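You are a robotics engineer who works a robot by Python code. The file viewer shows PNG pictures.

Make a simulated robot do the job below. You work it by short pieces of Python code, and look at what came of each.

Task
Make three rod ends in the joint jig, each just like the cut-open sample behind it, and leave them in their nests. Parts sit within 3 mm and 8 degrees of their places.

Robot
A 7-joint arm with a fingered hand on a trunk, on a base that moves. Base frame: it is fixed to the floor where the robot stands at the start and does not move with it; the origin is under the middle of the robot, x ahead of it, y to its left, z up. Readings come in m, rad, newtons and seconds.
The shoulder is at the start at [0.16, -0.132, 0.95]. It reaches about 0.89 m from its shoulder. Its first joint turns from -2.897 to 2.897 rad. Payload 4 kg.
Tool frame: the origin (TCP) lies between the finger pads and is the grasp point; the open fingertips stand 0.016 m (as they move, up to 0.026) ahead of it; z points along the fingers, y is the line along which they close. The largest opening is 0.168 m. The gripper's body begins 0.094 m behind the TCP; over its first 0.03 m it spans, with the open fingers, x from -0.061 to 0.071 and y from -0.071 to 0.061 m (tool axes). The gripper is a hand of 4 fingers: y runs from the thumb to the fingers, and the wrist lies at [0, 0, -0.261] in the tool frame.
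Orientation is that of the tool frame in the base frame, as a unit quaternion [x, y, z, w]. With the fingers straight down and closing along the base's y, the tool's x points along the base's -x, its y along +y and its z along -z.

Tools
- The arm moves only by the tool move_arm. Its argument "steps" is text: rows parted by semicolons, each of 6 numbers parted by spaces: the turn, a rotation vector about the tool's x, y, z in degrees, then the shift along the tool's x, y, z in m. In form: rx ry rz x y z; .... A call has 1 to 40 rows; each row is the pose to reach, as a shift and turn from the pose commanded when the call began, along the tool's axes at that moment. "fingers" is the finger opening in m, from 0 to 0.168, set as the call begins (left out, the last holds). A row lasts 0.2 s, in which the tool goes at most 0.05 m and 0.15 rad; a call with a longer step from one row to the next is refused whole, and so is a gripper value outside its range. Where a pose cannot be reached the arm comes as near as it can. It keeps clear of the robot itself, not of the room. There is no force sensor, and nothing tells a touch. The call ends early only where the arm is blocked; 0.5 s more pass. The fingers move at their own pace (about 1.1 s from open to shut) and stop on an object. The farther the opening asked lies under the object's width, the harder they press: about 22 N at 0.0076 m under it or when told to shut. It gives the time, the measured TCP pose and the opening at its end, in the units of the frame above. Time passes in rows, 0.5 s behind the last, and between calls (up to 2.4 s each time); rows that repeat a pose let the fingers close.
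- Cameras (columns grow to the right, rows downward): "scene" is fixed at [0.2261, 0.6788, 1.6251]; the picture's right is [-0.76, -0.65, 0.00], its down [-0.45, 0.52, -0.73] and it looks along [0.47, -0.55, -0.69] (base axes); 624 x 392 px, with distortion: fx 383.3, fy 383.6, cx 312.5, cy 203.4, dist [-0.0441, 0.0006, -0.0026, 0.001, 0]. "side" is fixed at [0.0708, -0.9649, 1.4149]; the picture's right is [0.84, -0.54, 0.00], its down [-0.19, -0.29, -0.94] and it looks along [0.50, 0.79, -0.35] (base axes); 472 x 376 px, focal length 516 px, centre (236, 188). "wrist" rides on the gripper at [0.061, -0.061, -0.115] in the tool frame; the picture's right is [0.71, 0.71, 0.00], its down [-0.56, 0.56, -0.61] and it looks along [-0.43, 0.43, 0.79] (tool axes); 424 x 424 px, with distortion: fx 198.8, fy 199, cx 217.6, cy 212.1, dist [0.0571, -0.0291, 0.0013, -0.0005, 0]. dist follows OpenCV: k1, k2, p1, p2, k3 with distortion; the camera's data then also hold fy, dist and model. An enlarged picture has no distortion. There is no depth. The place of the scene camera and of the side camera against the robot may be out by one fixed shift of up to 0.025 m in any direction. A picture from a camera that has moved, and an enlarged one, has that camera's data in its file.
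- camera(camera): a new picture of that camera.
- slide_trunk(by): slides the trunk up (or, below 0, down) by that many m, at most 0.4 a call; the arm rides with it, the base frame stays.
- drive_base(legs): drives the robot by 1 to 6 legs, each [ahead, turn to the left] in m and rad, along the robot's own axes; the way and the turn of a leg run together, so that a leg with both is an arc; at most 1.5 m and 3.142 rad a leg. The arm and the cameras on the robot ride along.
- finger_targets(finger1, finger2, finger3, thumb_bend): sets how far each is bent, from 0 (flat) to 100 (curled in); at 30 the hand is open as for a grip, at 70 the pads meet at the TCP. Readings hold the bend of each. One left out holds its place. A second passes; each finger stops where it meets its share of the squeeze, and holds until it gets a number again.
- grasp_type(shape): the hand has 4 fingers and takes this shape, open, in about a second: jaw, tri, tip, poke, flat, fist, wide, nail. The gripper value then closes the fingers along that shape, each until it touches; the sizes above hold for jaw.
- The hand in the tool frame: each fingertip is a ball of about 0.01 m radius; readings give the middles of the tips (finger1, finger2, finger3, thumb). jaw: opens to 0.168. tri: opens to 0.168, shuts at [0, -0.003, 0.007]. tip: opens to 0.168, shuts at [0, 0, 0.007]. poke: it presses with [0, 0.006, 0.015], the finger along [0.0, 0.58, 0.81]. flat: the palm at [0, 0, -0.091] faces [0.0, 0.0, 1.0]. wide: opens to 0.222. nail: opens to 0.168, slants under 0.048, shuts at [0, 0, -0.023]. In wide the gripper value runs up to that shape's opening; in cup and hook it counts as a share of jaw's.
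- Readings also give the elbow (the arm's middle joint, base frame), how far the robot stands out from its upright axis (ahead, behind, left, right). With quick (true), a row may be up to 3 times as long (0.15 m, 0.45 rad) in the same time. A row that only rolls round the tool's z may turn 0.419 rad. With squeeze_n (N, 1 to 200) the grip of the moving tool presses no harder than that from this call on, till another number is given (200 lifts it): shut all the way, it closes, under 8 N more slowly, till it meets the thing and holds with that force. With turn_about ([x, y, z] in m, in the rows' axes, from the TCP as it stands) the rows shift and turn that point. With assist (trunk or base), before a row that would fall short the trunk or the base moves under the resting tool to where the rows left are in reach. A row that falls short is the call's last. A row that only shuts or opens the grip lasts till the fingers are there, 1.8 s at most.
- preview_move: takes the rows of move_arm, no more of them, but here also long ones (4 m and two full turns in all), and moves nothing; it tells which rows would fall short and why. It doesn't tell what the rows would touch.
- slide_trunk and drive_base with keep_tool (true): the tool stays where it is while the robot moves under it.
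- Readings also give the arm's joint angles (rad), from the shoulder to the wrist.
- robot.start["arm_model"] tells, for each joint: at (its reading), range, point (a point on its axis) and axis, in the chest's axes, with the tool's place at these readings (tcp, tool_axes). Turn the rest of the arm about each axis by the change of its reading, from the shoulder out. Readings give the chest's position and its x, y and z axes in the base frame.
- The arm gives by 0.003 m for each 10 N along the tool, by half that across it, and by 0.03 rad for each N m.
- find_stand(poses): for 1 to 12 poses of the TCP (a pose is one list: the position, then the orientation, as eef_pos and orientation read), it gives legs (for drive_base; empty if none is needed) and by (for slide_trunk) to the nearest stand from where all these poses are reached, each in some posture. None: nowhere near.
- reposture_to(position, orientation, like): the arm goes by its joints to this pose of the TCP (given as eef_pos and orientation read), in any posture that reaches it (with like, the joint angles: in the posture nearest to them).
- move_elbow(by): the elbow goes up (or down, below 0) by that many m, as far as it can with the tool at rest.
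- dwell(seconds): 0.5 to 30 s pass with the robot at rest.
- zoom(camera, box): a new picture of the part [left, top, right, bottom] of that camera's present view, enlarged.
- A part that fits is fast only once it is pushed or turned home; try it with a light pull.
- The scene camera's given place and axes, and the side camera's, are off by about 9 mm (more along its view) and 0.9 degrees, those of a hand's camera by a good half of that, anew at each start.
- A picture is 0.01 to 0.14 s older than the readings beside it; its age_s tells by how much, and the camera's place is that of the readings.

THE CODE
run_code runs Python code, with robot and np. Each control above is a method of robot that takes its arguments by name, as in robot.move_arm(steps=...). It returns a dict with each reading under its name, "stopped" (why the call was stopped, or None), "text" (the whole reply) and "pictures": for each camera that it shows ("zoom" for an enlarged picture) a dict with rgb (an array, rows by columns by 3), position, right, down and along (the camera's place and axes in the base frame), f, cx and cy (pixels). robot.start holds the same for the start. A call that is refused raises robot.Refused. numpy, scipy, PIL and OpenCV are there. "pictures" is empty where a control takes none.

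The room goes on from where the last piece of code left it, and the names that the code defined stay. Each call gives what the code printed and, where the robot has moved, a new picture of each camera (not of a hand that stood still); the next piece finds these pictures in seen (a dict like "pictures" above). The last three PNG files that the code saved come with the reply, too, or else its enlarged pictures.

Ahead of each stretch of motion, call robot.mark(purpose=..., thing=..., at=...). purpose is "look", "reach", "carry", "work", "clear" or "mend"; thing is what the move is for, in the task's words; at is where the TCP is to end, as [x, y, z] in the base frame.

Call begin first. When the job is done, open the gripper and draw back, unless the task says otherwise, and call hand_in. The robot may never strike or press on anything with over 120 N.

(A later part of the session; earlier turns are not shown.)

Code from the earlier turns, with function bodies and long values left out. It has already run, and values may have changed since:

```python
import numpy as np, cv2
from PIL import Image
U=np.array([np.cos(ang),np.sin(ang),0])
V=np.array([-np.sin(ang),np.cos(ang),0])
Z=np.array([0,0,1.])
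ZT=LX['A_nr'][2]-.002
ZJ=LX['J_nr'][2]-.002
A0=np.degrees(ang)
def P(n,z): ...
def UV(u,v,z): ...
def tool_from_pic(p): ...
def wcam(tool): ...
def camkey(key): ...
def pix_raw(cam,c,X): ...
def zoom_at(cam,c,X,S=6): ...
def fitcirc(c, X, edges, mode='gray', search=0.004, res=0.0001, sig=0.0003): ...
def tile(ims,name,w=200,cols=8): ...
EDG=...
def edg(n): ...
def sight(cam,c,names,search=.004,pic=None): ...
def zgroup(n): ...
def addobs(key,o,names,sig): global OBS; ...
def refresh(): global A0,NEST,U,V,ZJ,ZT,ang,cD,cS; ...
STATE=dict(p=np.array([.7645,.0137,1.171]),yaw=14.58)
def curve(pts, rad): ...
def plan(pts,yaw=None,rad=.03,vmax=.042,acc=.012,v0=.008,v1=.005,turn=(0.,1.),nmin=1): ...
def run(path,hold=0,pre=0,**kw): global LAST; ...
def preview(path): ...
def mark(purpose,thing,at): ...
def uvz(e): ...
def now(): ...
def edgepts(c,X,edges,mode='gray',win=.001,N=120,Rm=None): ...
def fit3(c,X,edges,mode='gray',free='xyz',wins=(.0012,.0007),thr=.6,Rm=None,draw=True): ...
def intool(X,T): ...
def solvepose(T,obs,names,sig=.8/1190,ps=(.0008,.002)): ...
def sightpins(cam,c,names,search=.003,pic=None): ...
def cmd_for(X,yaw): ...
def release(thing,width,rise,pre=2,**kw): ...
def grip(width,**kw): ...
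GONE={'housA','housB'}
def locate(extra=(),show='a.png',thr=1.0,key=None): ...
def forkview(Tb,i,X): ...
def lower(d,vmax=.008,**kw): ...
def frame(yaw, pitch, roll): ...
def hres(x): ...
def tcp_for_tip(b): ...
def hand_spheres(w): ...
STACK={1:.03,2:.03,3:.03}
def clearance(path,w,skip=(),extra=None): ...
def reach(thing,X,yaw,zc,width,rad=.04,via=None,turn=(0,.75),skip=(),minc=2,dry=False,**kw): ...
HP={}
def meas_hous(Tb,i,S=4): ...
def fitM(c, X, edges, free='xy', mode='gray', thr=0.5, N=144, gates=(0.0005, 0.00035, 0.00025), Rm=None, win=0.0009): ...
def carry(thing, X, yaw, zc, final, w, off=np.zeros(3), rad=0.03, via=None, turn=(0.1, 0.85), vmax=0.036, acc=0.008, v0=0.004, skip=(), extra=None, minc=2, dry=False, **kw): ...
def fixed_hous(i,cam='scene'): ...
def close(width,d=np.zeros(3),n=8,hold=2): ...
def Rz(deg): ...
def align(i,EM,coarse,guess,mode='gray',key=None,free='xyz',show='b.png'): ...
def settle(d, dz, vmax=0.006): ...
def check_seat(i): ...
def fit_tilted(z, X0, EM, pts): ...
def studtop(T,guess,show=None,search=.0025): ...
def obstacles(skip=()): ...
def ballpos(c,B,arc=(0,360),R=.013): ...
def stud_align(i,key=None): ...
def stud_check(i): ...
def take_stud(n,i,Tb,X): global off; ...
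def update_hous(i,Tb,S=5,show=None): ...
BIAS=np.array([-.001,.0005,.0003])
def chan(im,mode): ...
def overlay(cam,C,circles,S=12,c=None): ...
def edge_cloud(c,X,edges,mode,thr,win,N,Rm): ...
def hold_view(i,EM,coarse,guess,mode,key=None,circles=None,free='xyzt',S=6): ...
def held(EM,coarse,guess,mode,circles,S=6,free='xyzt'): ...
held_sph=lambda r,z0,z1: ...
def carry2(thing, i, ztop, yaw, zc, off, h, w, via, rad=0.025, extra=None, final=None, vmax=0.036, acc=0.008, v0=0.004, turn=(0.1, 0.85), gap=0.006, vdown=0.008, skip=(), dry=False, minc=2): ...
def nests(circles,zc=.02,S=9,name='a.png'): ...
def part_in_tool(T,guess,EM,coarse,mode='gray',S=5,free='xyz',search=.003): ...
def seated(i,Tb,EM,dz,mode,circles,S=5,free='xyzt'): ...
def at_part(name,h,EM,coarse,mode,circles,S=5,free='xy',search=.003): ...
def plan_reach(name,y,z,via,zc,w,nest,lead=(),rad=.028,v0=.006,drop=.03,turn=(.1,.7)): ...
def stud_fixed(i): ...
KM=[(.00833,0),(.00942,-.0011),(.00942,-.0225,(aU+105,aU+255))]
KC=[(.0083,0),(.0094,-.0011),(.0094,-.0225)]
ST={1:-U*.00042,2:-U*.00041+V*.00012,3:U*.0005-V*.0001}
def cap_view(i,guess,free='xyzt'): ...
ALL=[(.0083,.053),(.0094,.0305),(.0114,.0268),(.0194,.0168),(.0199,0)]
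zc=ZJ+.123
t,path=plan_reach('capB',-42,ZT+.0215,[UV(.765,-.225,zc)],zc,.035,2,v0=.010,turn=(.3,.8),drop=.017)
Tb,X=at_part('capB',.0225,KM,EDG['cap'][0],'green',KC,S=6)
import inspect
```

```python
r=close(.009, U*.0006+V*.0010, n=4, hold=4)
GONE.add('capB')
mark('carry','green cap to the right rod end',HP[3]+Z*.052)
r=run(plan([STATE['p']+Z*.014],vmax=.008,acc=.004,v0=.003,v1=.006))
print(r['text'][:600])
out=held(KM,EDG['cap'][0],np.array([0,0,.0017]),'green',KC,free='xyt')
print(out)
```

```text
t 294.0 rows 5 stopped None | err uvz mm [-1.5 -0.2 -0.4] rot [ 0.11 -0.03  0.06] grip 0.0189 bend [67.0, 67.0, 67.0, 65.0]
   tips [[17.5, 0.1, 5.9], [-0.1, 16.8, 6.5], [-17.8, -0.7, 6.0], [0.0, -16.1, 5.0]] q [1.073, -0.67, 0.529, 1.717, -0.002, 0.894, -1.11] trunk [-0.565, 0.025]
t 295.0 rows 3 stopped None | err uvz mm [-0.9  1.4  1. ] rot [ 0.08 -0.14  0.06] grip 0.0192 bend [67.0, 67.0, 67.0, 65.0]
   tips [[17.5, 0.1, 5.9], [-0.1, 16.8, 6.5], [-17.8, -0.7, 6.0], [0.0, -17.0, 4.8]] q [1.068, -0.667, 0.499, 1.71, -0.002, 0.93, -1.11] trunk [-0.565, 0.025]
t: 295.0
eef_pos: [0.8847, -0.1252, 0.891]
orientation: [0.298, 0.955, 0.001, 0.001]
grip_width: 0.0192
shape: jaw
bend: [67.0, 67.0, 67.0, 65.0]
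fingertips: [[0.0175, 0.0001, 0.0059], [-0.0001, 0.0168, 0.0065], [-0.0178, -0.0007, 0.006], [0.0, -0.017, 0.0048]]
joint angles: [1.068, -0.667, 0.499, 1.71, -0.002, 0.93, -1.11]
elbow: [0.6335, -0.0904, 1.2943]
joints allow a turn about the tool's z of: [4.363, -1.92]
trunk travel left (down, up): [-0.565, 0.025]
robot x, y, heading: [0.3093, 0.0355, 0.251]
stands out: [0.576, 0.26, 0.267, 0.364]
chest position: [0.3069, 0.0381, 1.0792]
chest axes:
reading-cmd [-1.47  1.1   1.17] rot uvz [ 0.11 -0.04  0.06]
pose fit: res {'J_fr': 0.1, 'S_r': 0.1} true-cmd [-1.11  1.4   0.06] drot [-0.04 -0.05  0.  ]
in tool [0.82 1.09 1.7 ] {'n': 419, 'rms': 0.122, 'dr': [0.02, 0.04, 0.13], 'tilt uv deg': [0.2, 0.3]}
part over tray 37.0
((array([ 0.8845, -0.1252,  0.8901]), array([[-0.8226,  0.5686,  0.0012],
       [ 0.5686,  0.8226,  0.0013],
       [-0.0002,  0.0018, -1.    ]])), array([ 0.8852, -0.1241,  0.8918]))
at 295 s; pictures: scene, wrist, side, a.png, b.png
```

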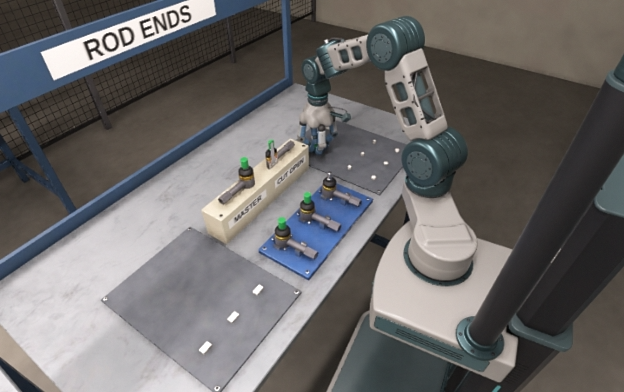

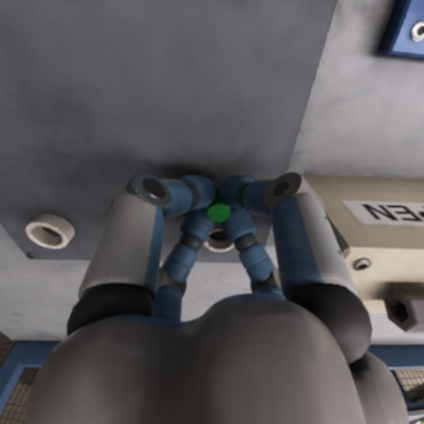

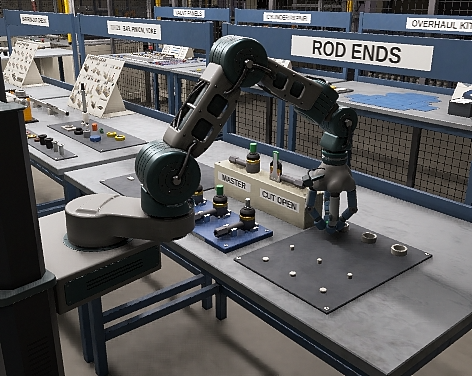

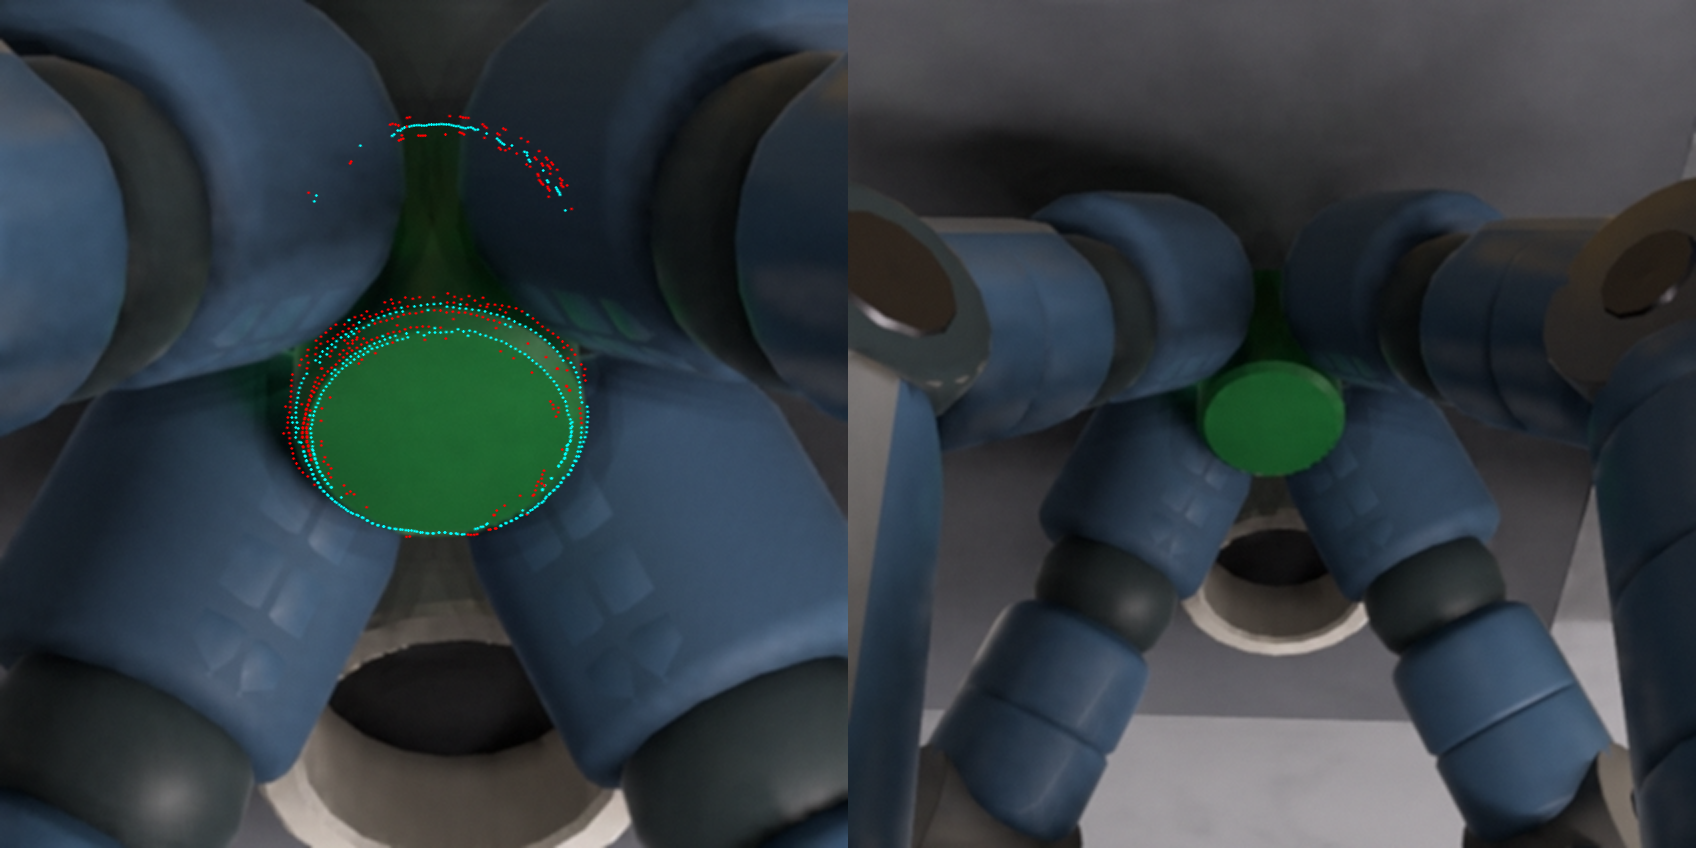

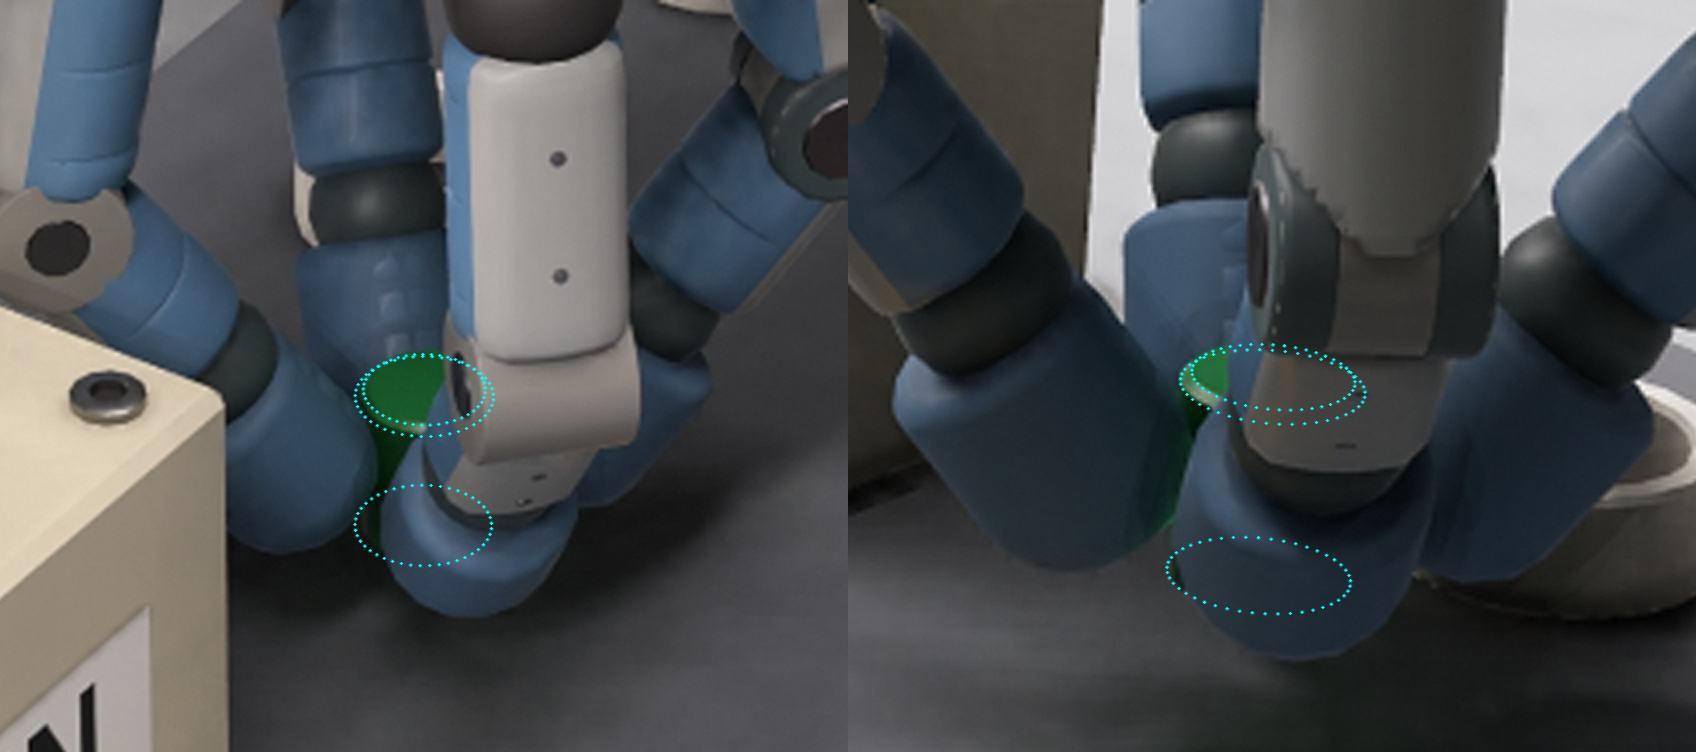

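```python
Tb0,X0=out
o=X0-Tb0[0]; print(uvz(o))
off=Rz(-3)@np.r_[o[:2],0]+Z*.0017
print(uvz(off), BIAS)
zc=ZJ+.123
carry2('green cap to the right rod end',3,.0760,A0-45,zc,off-ST[3],.0225,.017,[UV(.765,-.225,zc)],rad=.03,extra=held_sph(.0065,.010,.016),final=HP[3]+Z*.051,vmax=.036,acc=.007,gap=.0035,dry=True)
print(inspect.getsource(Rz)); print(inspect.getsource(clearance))
```

```text
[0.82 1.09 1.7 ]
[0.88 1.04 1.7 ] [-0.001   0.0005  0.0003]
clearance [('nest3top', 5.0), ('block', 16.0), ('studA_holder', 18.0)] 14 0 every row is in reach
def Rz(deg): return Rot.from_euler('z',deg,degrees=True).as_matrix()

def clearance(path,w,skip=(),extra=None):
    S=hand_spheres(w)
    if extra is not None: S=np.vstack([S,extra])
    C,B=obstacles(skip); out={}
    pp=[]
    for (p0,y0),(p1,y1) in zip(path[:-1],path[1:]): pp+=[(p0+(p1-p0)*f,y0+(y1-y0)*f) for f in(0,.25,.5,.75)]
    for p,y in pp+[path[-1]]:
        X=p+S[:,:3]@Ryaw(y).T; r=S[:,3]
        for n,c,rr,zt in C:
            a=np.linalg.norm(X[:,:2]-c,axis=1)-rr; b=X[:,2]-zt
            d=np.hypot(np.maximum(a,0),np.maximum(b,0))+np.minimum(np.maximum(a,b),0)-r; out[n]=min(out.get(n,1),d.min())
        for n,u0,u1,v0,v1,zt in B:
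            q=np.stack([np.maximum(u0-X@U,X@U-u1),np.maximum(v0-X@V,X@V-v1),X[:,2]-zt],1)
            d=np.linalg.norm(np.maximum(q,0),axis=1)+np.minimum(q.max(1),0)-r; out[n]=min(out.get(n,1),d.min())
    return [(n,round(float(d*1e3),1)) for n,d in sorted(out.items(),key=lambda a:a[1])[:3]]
at 295 s; pictures: scene, wrist, side
```

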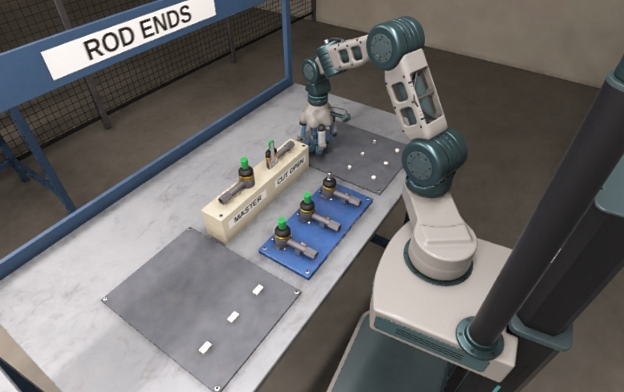

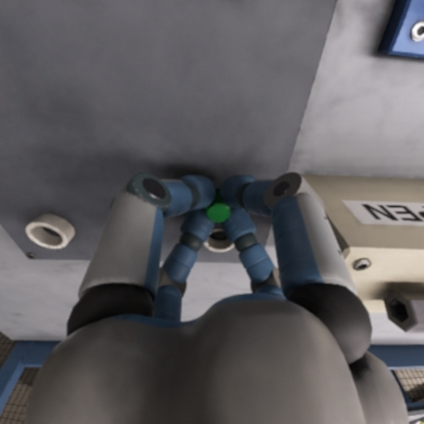

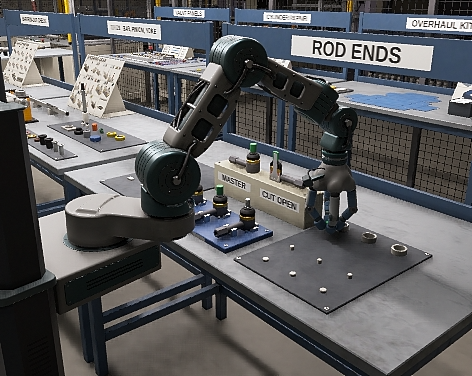

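```python
r=carry2('green cap to the right rod end',3,.0760,A0-45,zc,off-ST[3],.0225,.017,[UV(.765,-.225,zc)],rad=.03,extra=held_sph(.0065,.010,.016),final=HP[3]+Z*.051,vmax=.036,acc=.007,gap=.0035)
Tb,X=cap_view(3,off)
```

```text
clearance [('nest3top', 5.0), ('block', 16.0), ('studA_holder', 18.0)] 14 0 every row is in reach
t 298.3 rows 14 stopped None | err uvz mm [-1.7  0.2  1.6] rot [0.   0.   0.27] grip 0.0191 bend [67.0, 67.0, 67.0, 66.0]
   tips [[17.5, 0.1, 5.9], [0.2, 15.9, 4.3], [-17.8, -0.7, 6.0], [-0.1, -16.5, 5.4]] q [1.004, -1.014, -0.197, 2.309, 0.002, 1.031, -0.654] trunk [-0.565, 0.025]
reading-cmd [-1.24  1.11  0.43] rot uvz [ 0.04 -0.01  0.37]
pose fit: res {'J_nr': 0.4, 'B_nl': 0.6, 'p1b': 0.6, 'p2b': 0.4, 'p3a': 0.6, 'p3b': 1.6} true-cmd [-1.47  1.33  0.47] drot [-0.14  0.04 -0.09]
in tool [-0.48  0.86  3.43] {'n': 500, 'rms': 0.127, 'dr': [-0.04, 0.02, 0.02], 'tilt uv deg': [-1.0, -1.0]}
in tool [0.8 1.  1.7] {'n': 440, 'rms': 0.114, 'dr': [0.02, 0.04, -0.0], 'tilt uv deg': [-1.1, -1.9]}
cap vs stud axis: free z [-1.83  0.64 77.9 ]  z as guessed [-0.55  0.78 76.17]
at 298 s; pictures: scene, wrist, side, a.png, b.png
```

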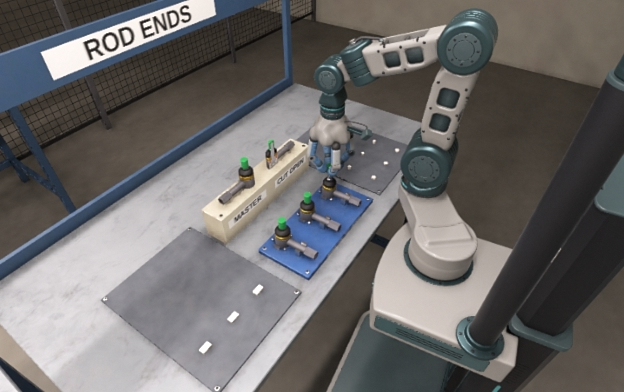

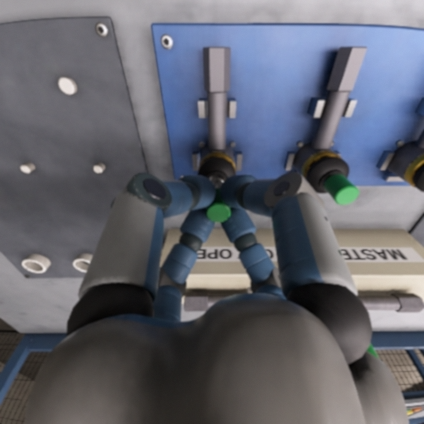

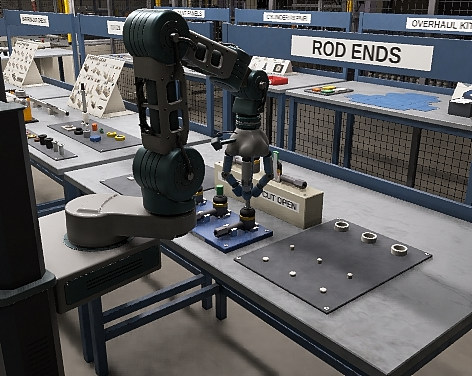

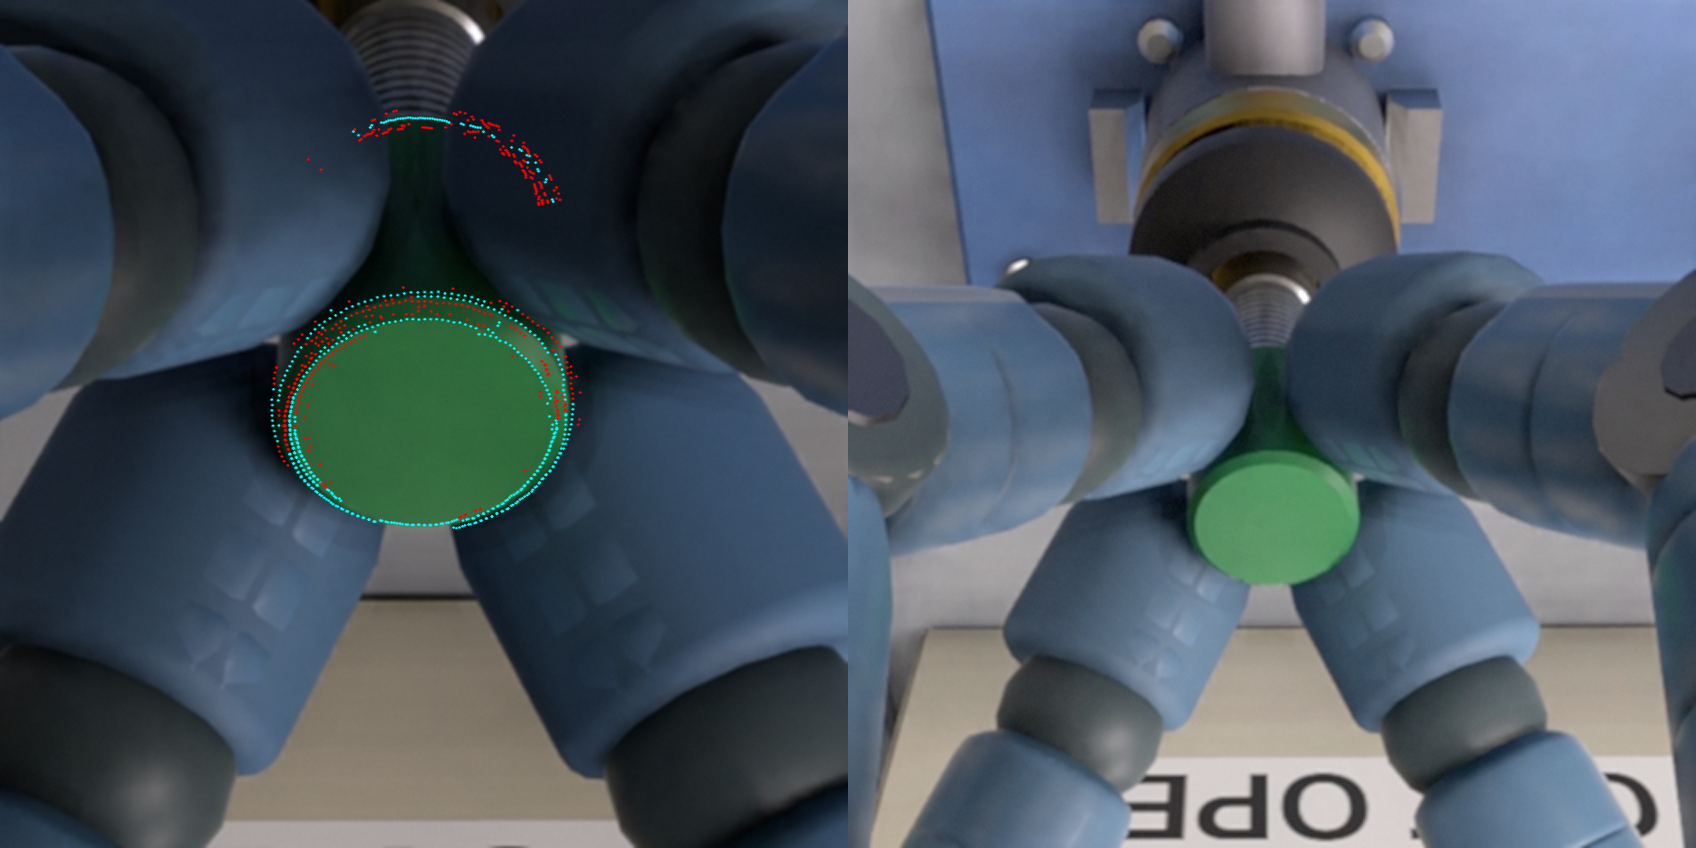

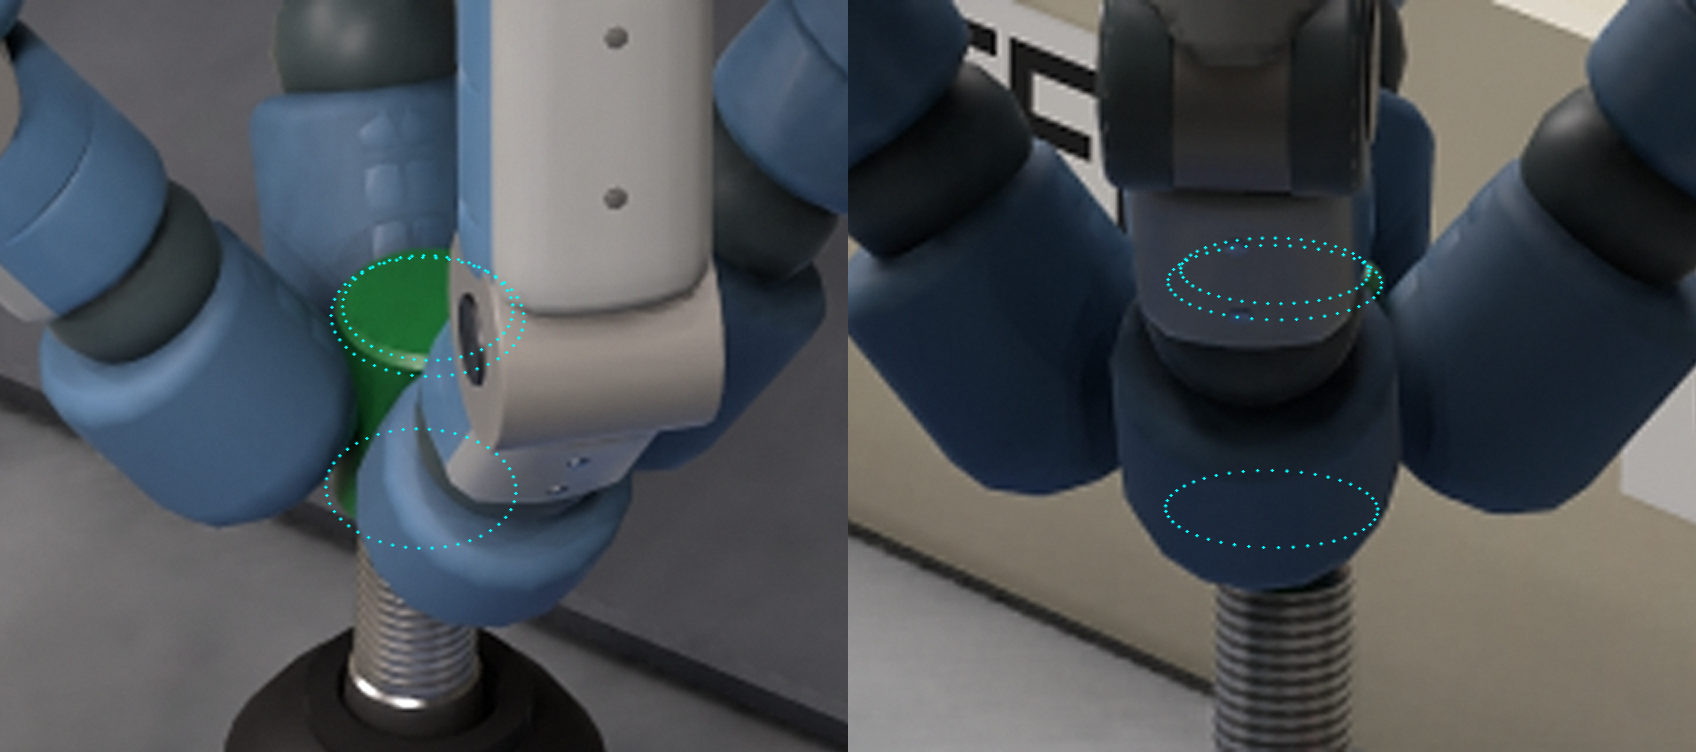

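```python
p0=STATE['p'].copy(); y=STATE['yaw']
d=U*.00055-V*.0003
mark('work','press the green cap home on the right stud',p0+d-Z*.0256)
path=[(p0+d-Z*z/1e3,y) for z in (1.5,3.8,6.2,9,12.5,16,19.5,22.3,24.3,25.6)]
r=run(path)
Tb,X=cap_view(3,off+Z*.0006)
```

```text
t 300.8 rows 10 stopped None | err uvz mm [-1.6  0.5  2.3] rot [ 0.11 -0.04  0.27] grip 0.0193 bend [67.0, 67.0, 67.0, 65.0]
   tips [[17.5, 0.1, 5.9], [0.2, 15.9, 4.3], [-17.8, -0.7, 6.0], [-0.1, -16.5, 5.4]] q [1.002, -1.005, -0.148, 2.356, 0.0, 0.932, -0.66] trunk [-0.565, 0.025]
reading-cmd [-0.2   1.3   2.33] rot uvz [-0.01 -0.15  0.33]
pose fit: res {'J_nr': 0.7, 'B_nl': 0.2, 'p1b': 0.6, 'p2b': 0.3, 'p3a': 0.3, 'p3b': 2.0} true-cmd [-0.83  1.03  1.64] drot [-0.08  0.03 -0.04]
in tool [-0.85  0.77  4.63] {'n': 452, 'rms': 0.111, 'dr': [0.0, -0.01, -0.02], 'tilt uv deg': [-0.3, -0.5]}
in tool [0.98 0.92 2.3 ] {'n': 474, 'rms': 0.118, 'dr': [-0.01, 0.05, 0.01], 'tilt uv deg': [-1.9, -2.0]}
cap vs stud axis: free z [-1.01 -0.03 54.67]  z as guessed [ 0.82  0.11 52.34]
at 301 s; pictures: scene, wrist, side, a.png, b.png
```

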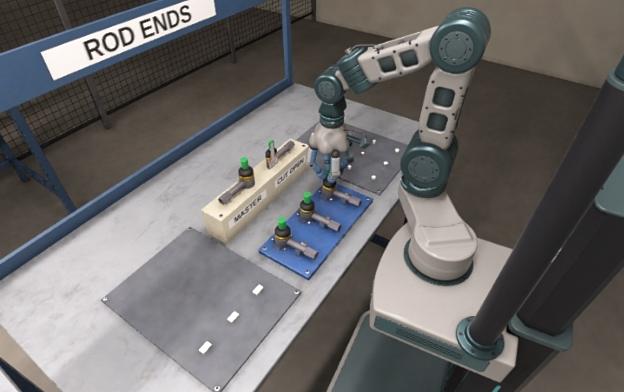

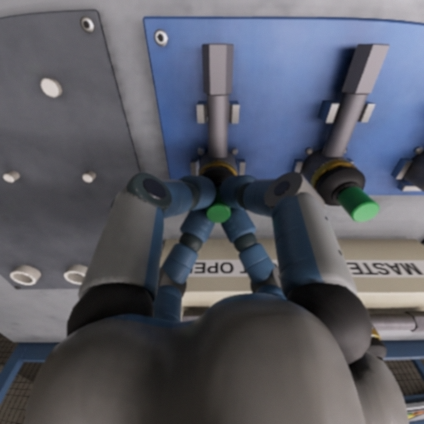

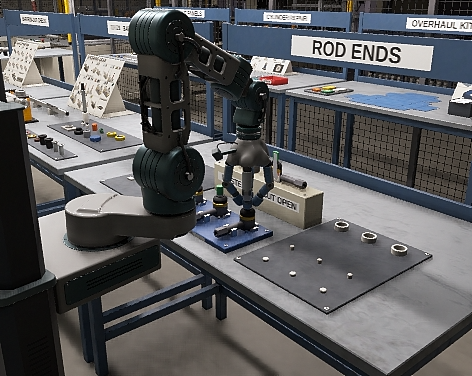

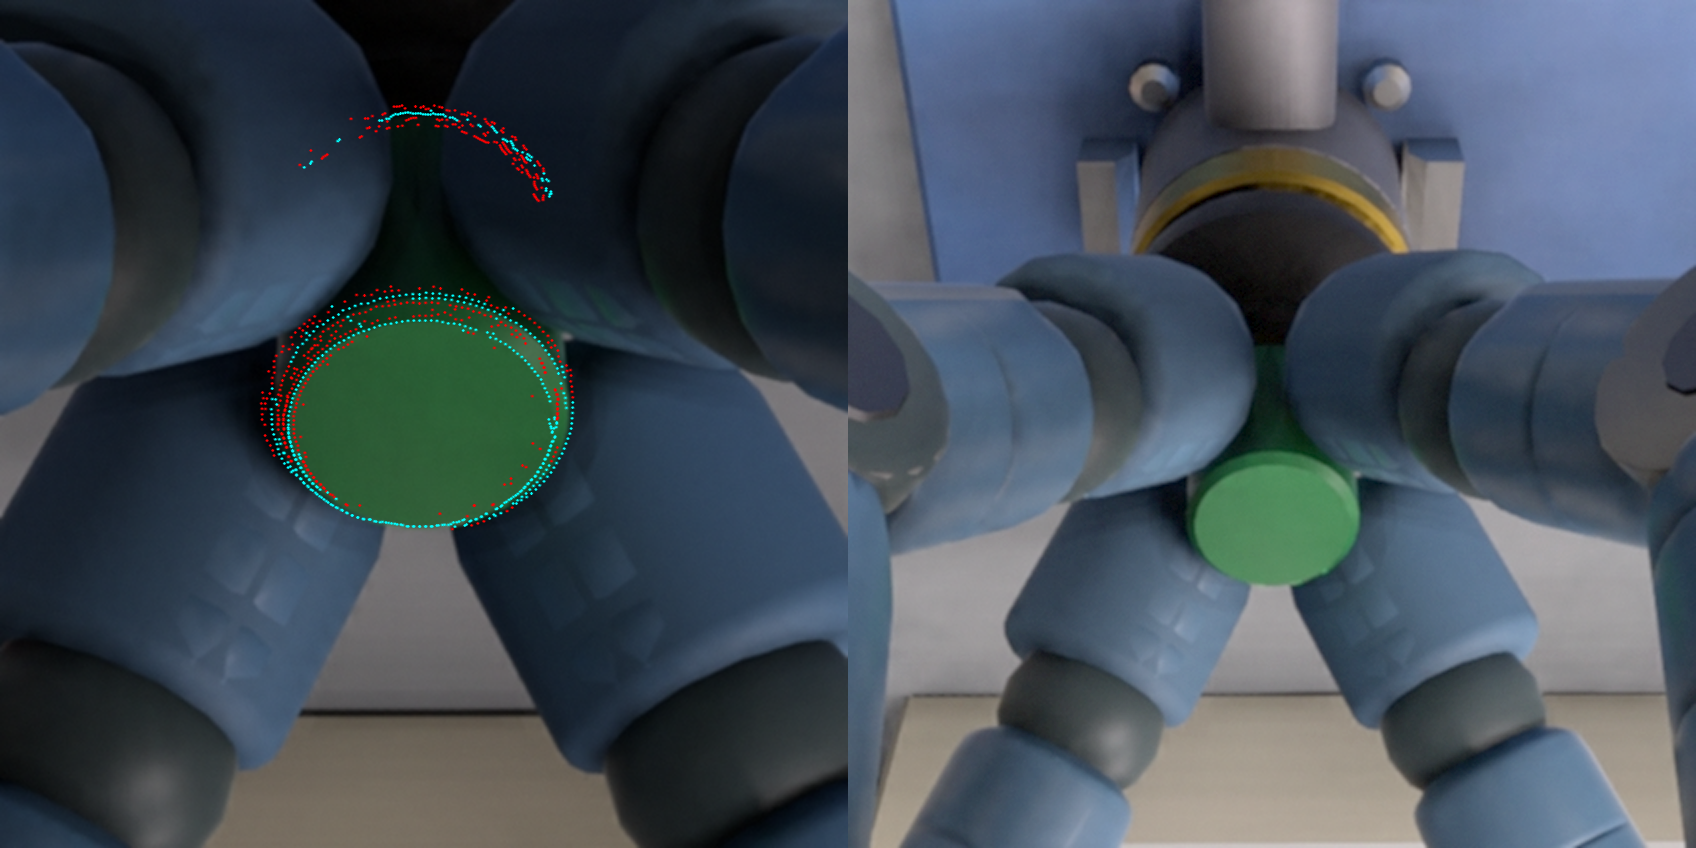

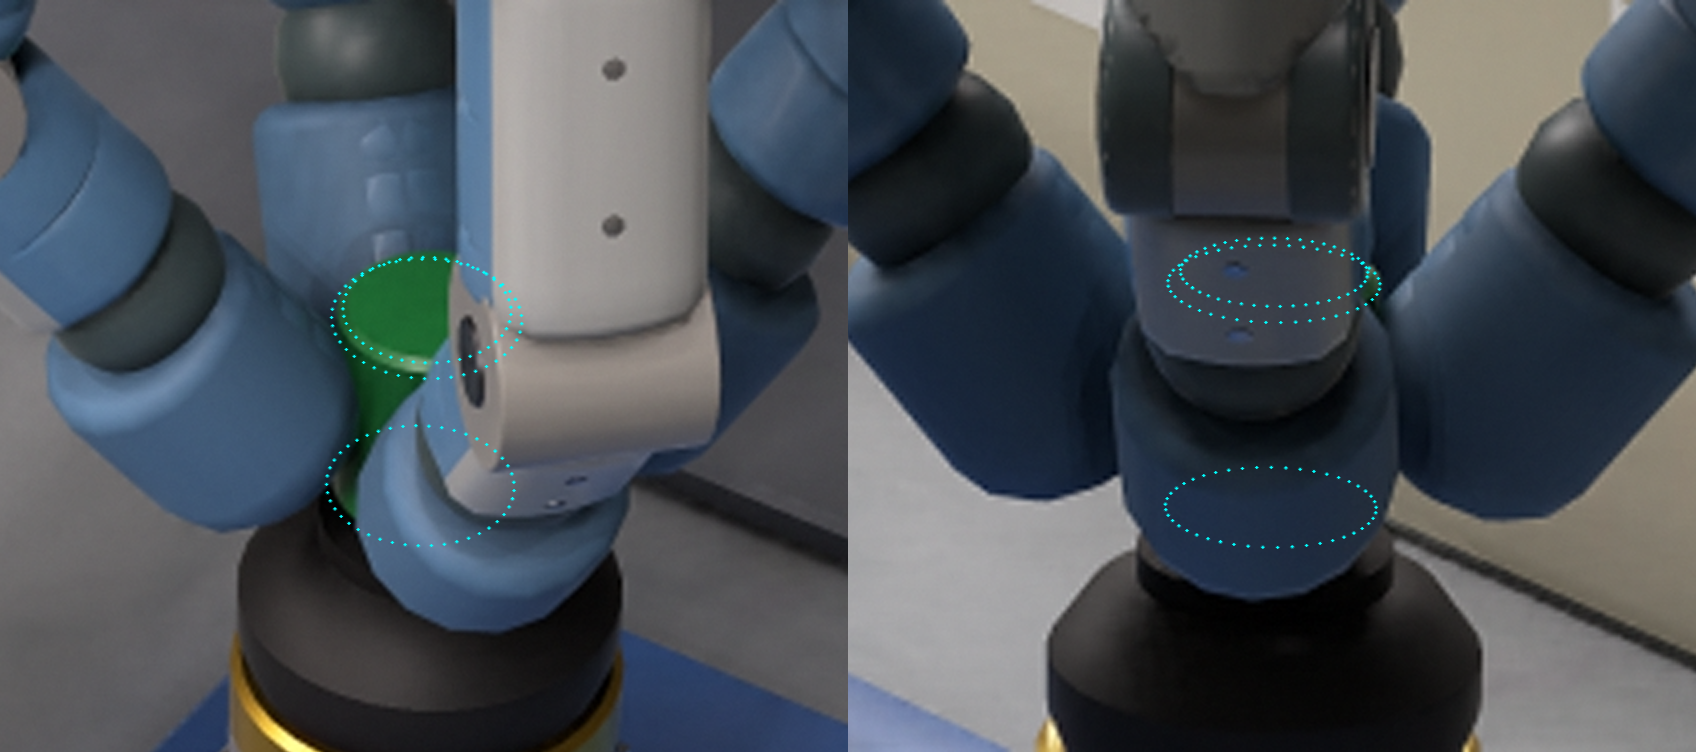

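```python
p0=STATE['p'].copy(); y=STATE['yaw']
print(uvz(p0))
end=UV(.700,-.150,ZJ+.225)
pre=[(p0+Z*z/1e3,y) for z in (1.2,2,5)]
keep=dict(STATE); STATE['p']=p0+Z*.005
rest=plan([np.r_[p0[:2],ZJ+.175],end],rad=.04,vmax=.036,acc=.008,v0=.007,v1=.006)
STATE.update(keep)
path=pre+rest
print(len(path),preview(path),clearance([(p0,y)]+path,.07))
print([uvz(p) for p,_ in path])
```

```text
[723.05 -87.96 941.19]
11 every row is in reach [('nest3', 15.9), ('nest3top', 22.0), ('shank3', 41.6)]
[array([723.05, -87.96, 942.39]), array([723.05, -87.96, 943.19]), array([723.05, -87.96, 946.19]), array([723.05, -87.96, 956.72]), array([723.05, -87.96, 974.69]), array([ 723.04,  -87.99, 1000.11]), array([ 720.61,  -94.52, 1031.75]), array([ 714.02, -112.26, 1056.97]), array([ 707.33, -130.28, 1071.9 ]), array([ 702.63, -142.93, 1082.09]), array([ 700.  , -150.  , 1087.79])]
at 301 s; pictures: scene, wrist, side
```

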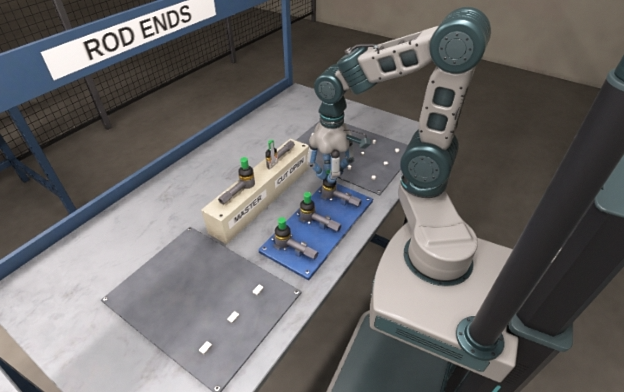

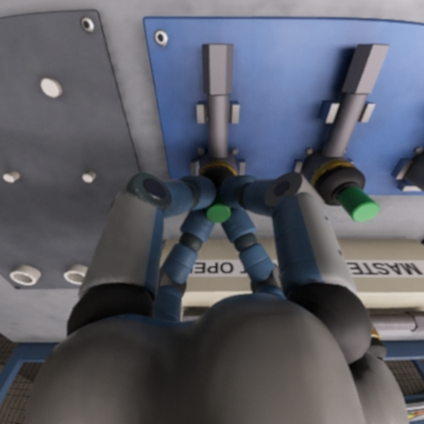

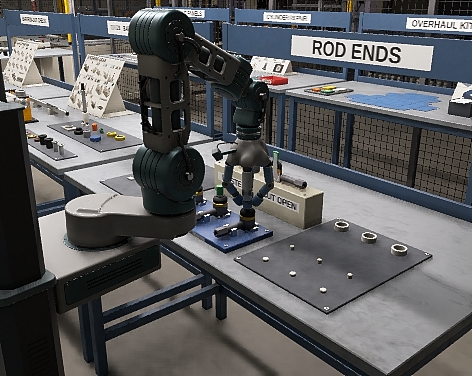

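```python
mark('clear','green cap on the right rod end',end)
r=run(path,fingers=.07)
nests(ALL,name='c.png')
print(ALL)
```

```text
t 303.6 rows 11 stopped None | err uvz mm [-2.9  1.  -1.5] rot [ 0.11 -0.04  0.27] grip 0.0702 bend [53.0, 53.0, 53.0, 53.0]
   tips [[44.3, -0.6, 6.4], [-0.3, 44.0, 7.3], [-43.8, -0.3, 7.5], [0.2, -44.4, 6.4]] q [1.119, -0.909, -0.328, 1.997, -0.002, 1.473, -0.869] trunk [-0.565, 0.025]
[(0.0083, 0.053), (0.0094, 0.0305), (0.0114, 0.0268), (0.0194, 0.0168), (0.0199, 0)]
at 304 s; pictures: scene, wrist, side, c.png
```

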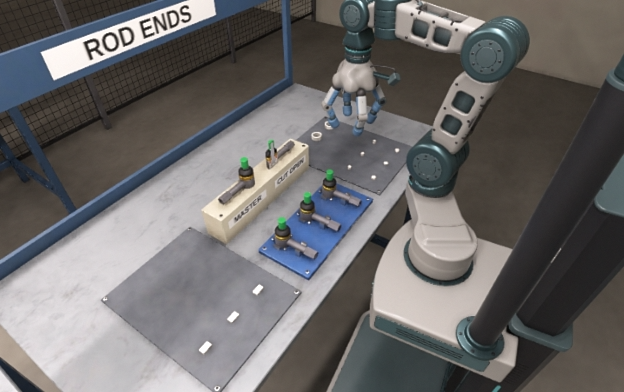

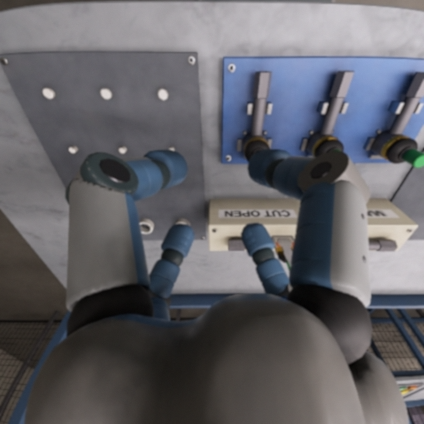

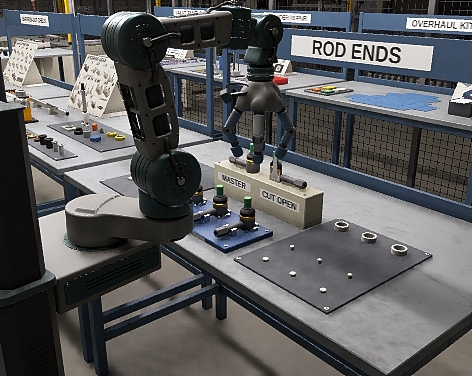

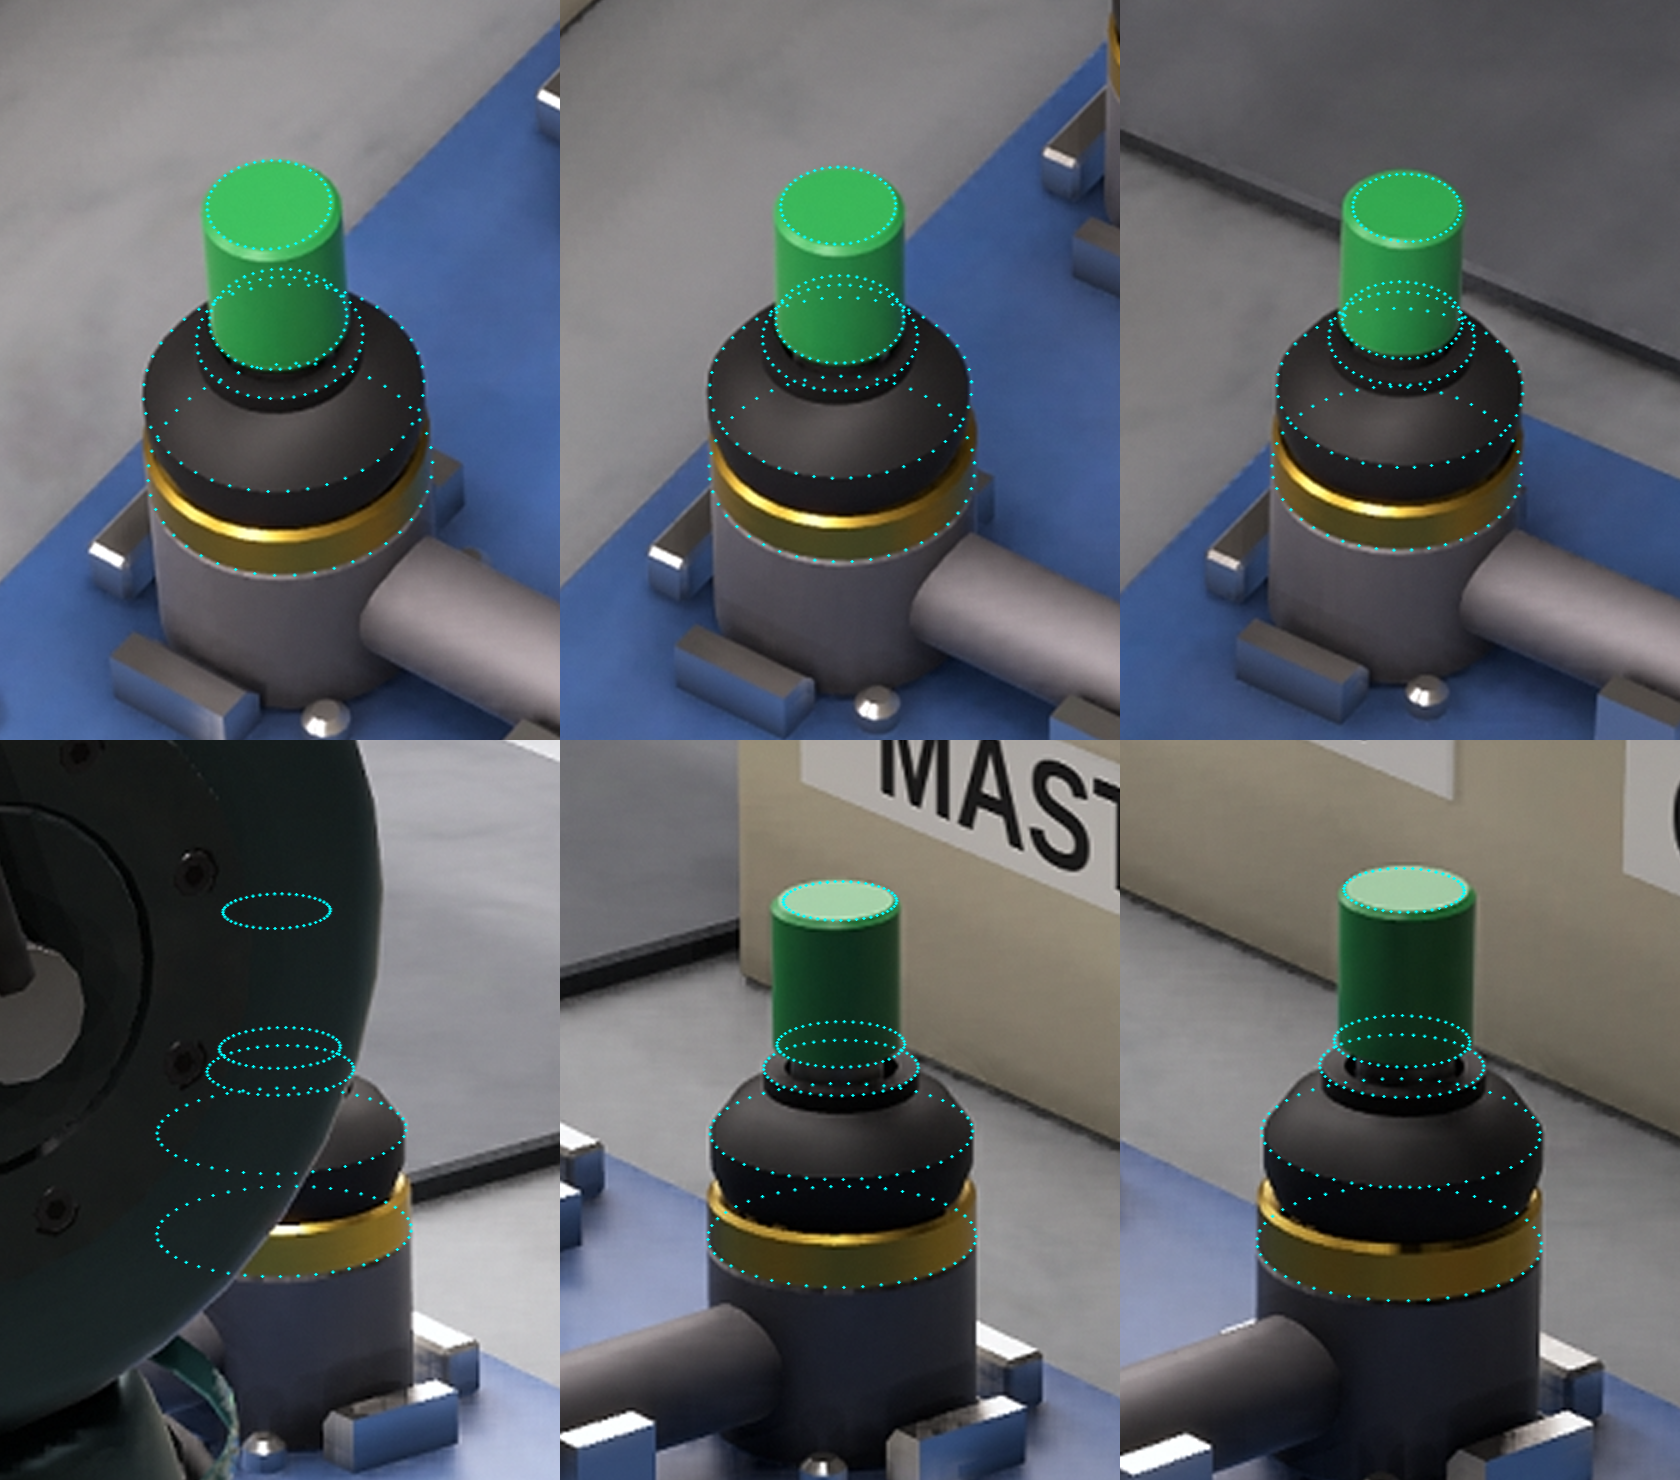

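```python
a=robot.zoom(camera='scene',box=[195,125,385,285])['pictures']['zoom']['rgb']
Image.fromarray(a).resize((a.shape[1]*2,a.shape[0]*2),Image.BICUBIC).save('a.png')
b=robot.zoom(camera='side',box=[190,135,330,255])['pictures']['zoom']['rgb']
Image.fromarray(b).resize((b.shape[1]*2,b.shape[0]*2),Image.BICUBIC).save('b.png')
s0=robot.start['pictures']['scene']['rgb']; s1=robot.camera(camera='scene')['pictures']['scene']['rgb']
im=np.hstack([s0[70:392,0:440],s1[70:392,0:440]])
Image.fromarray(im).resize((im.shape[1]*2,im.shape[0]*2),Image.BICUBIC).save('c.png')
```

```text
at 304 s; pictures: a.png, b.png, c.png
```

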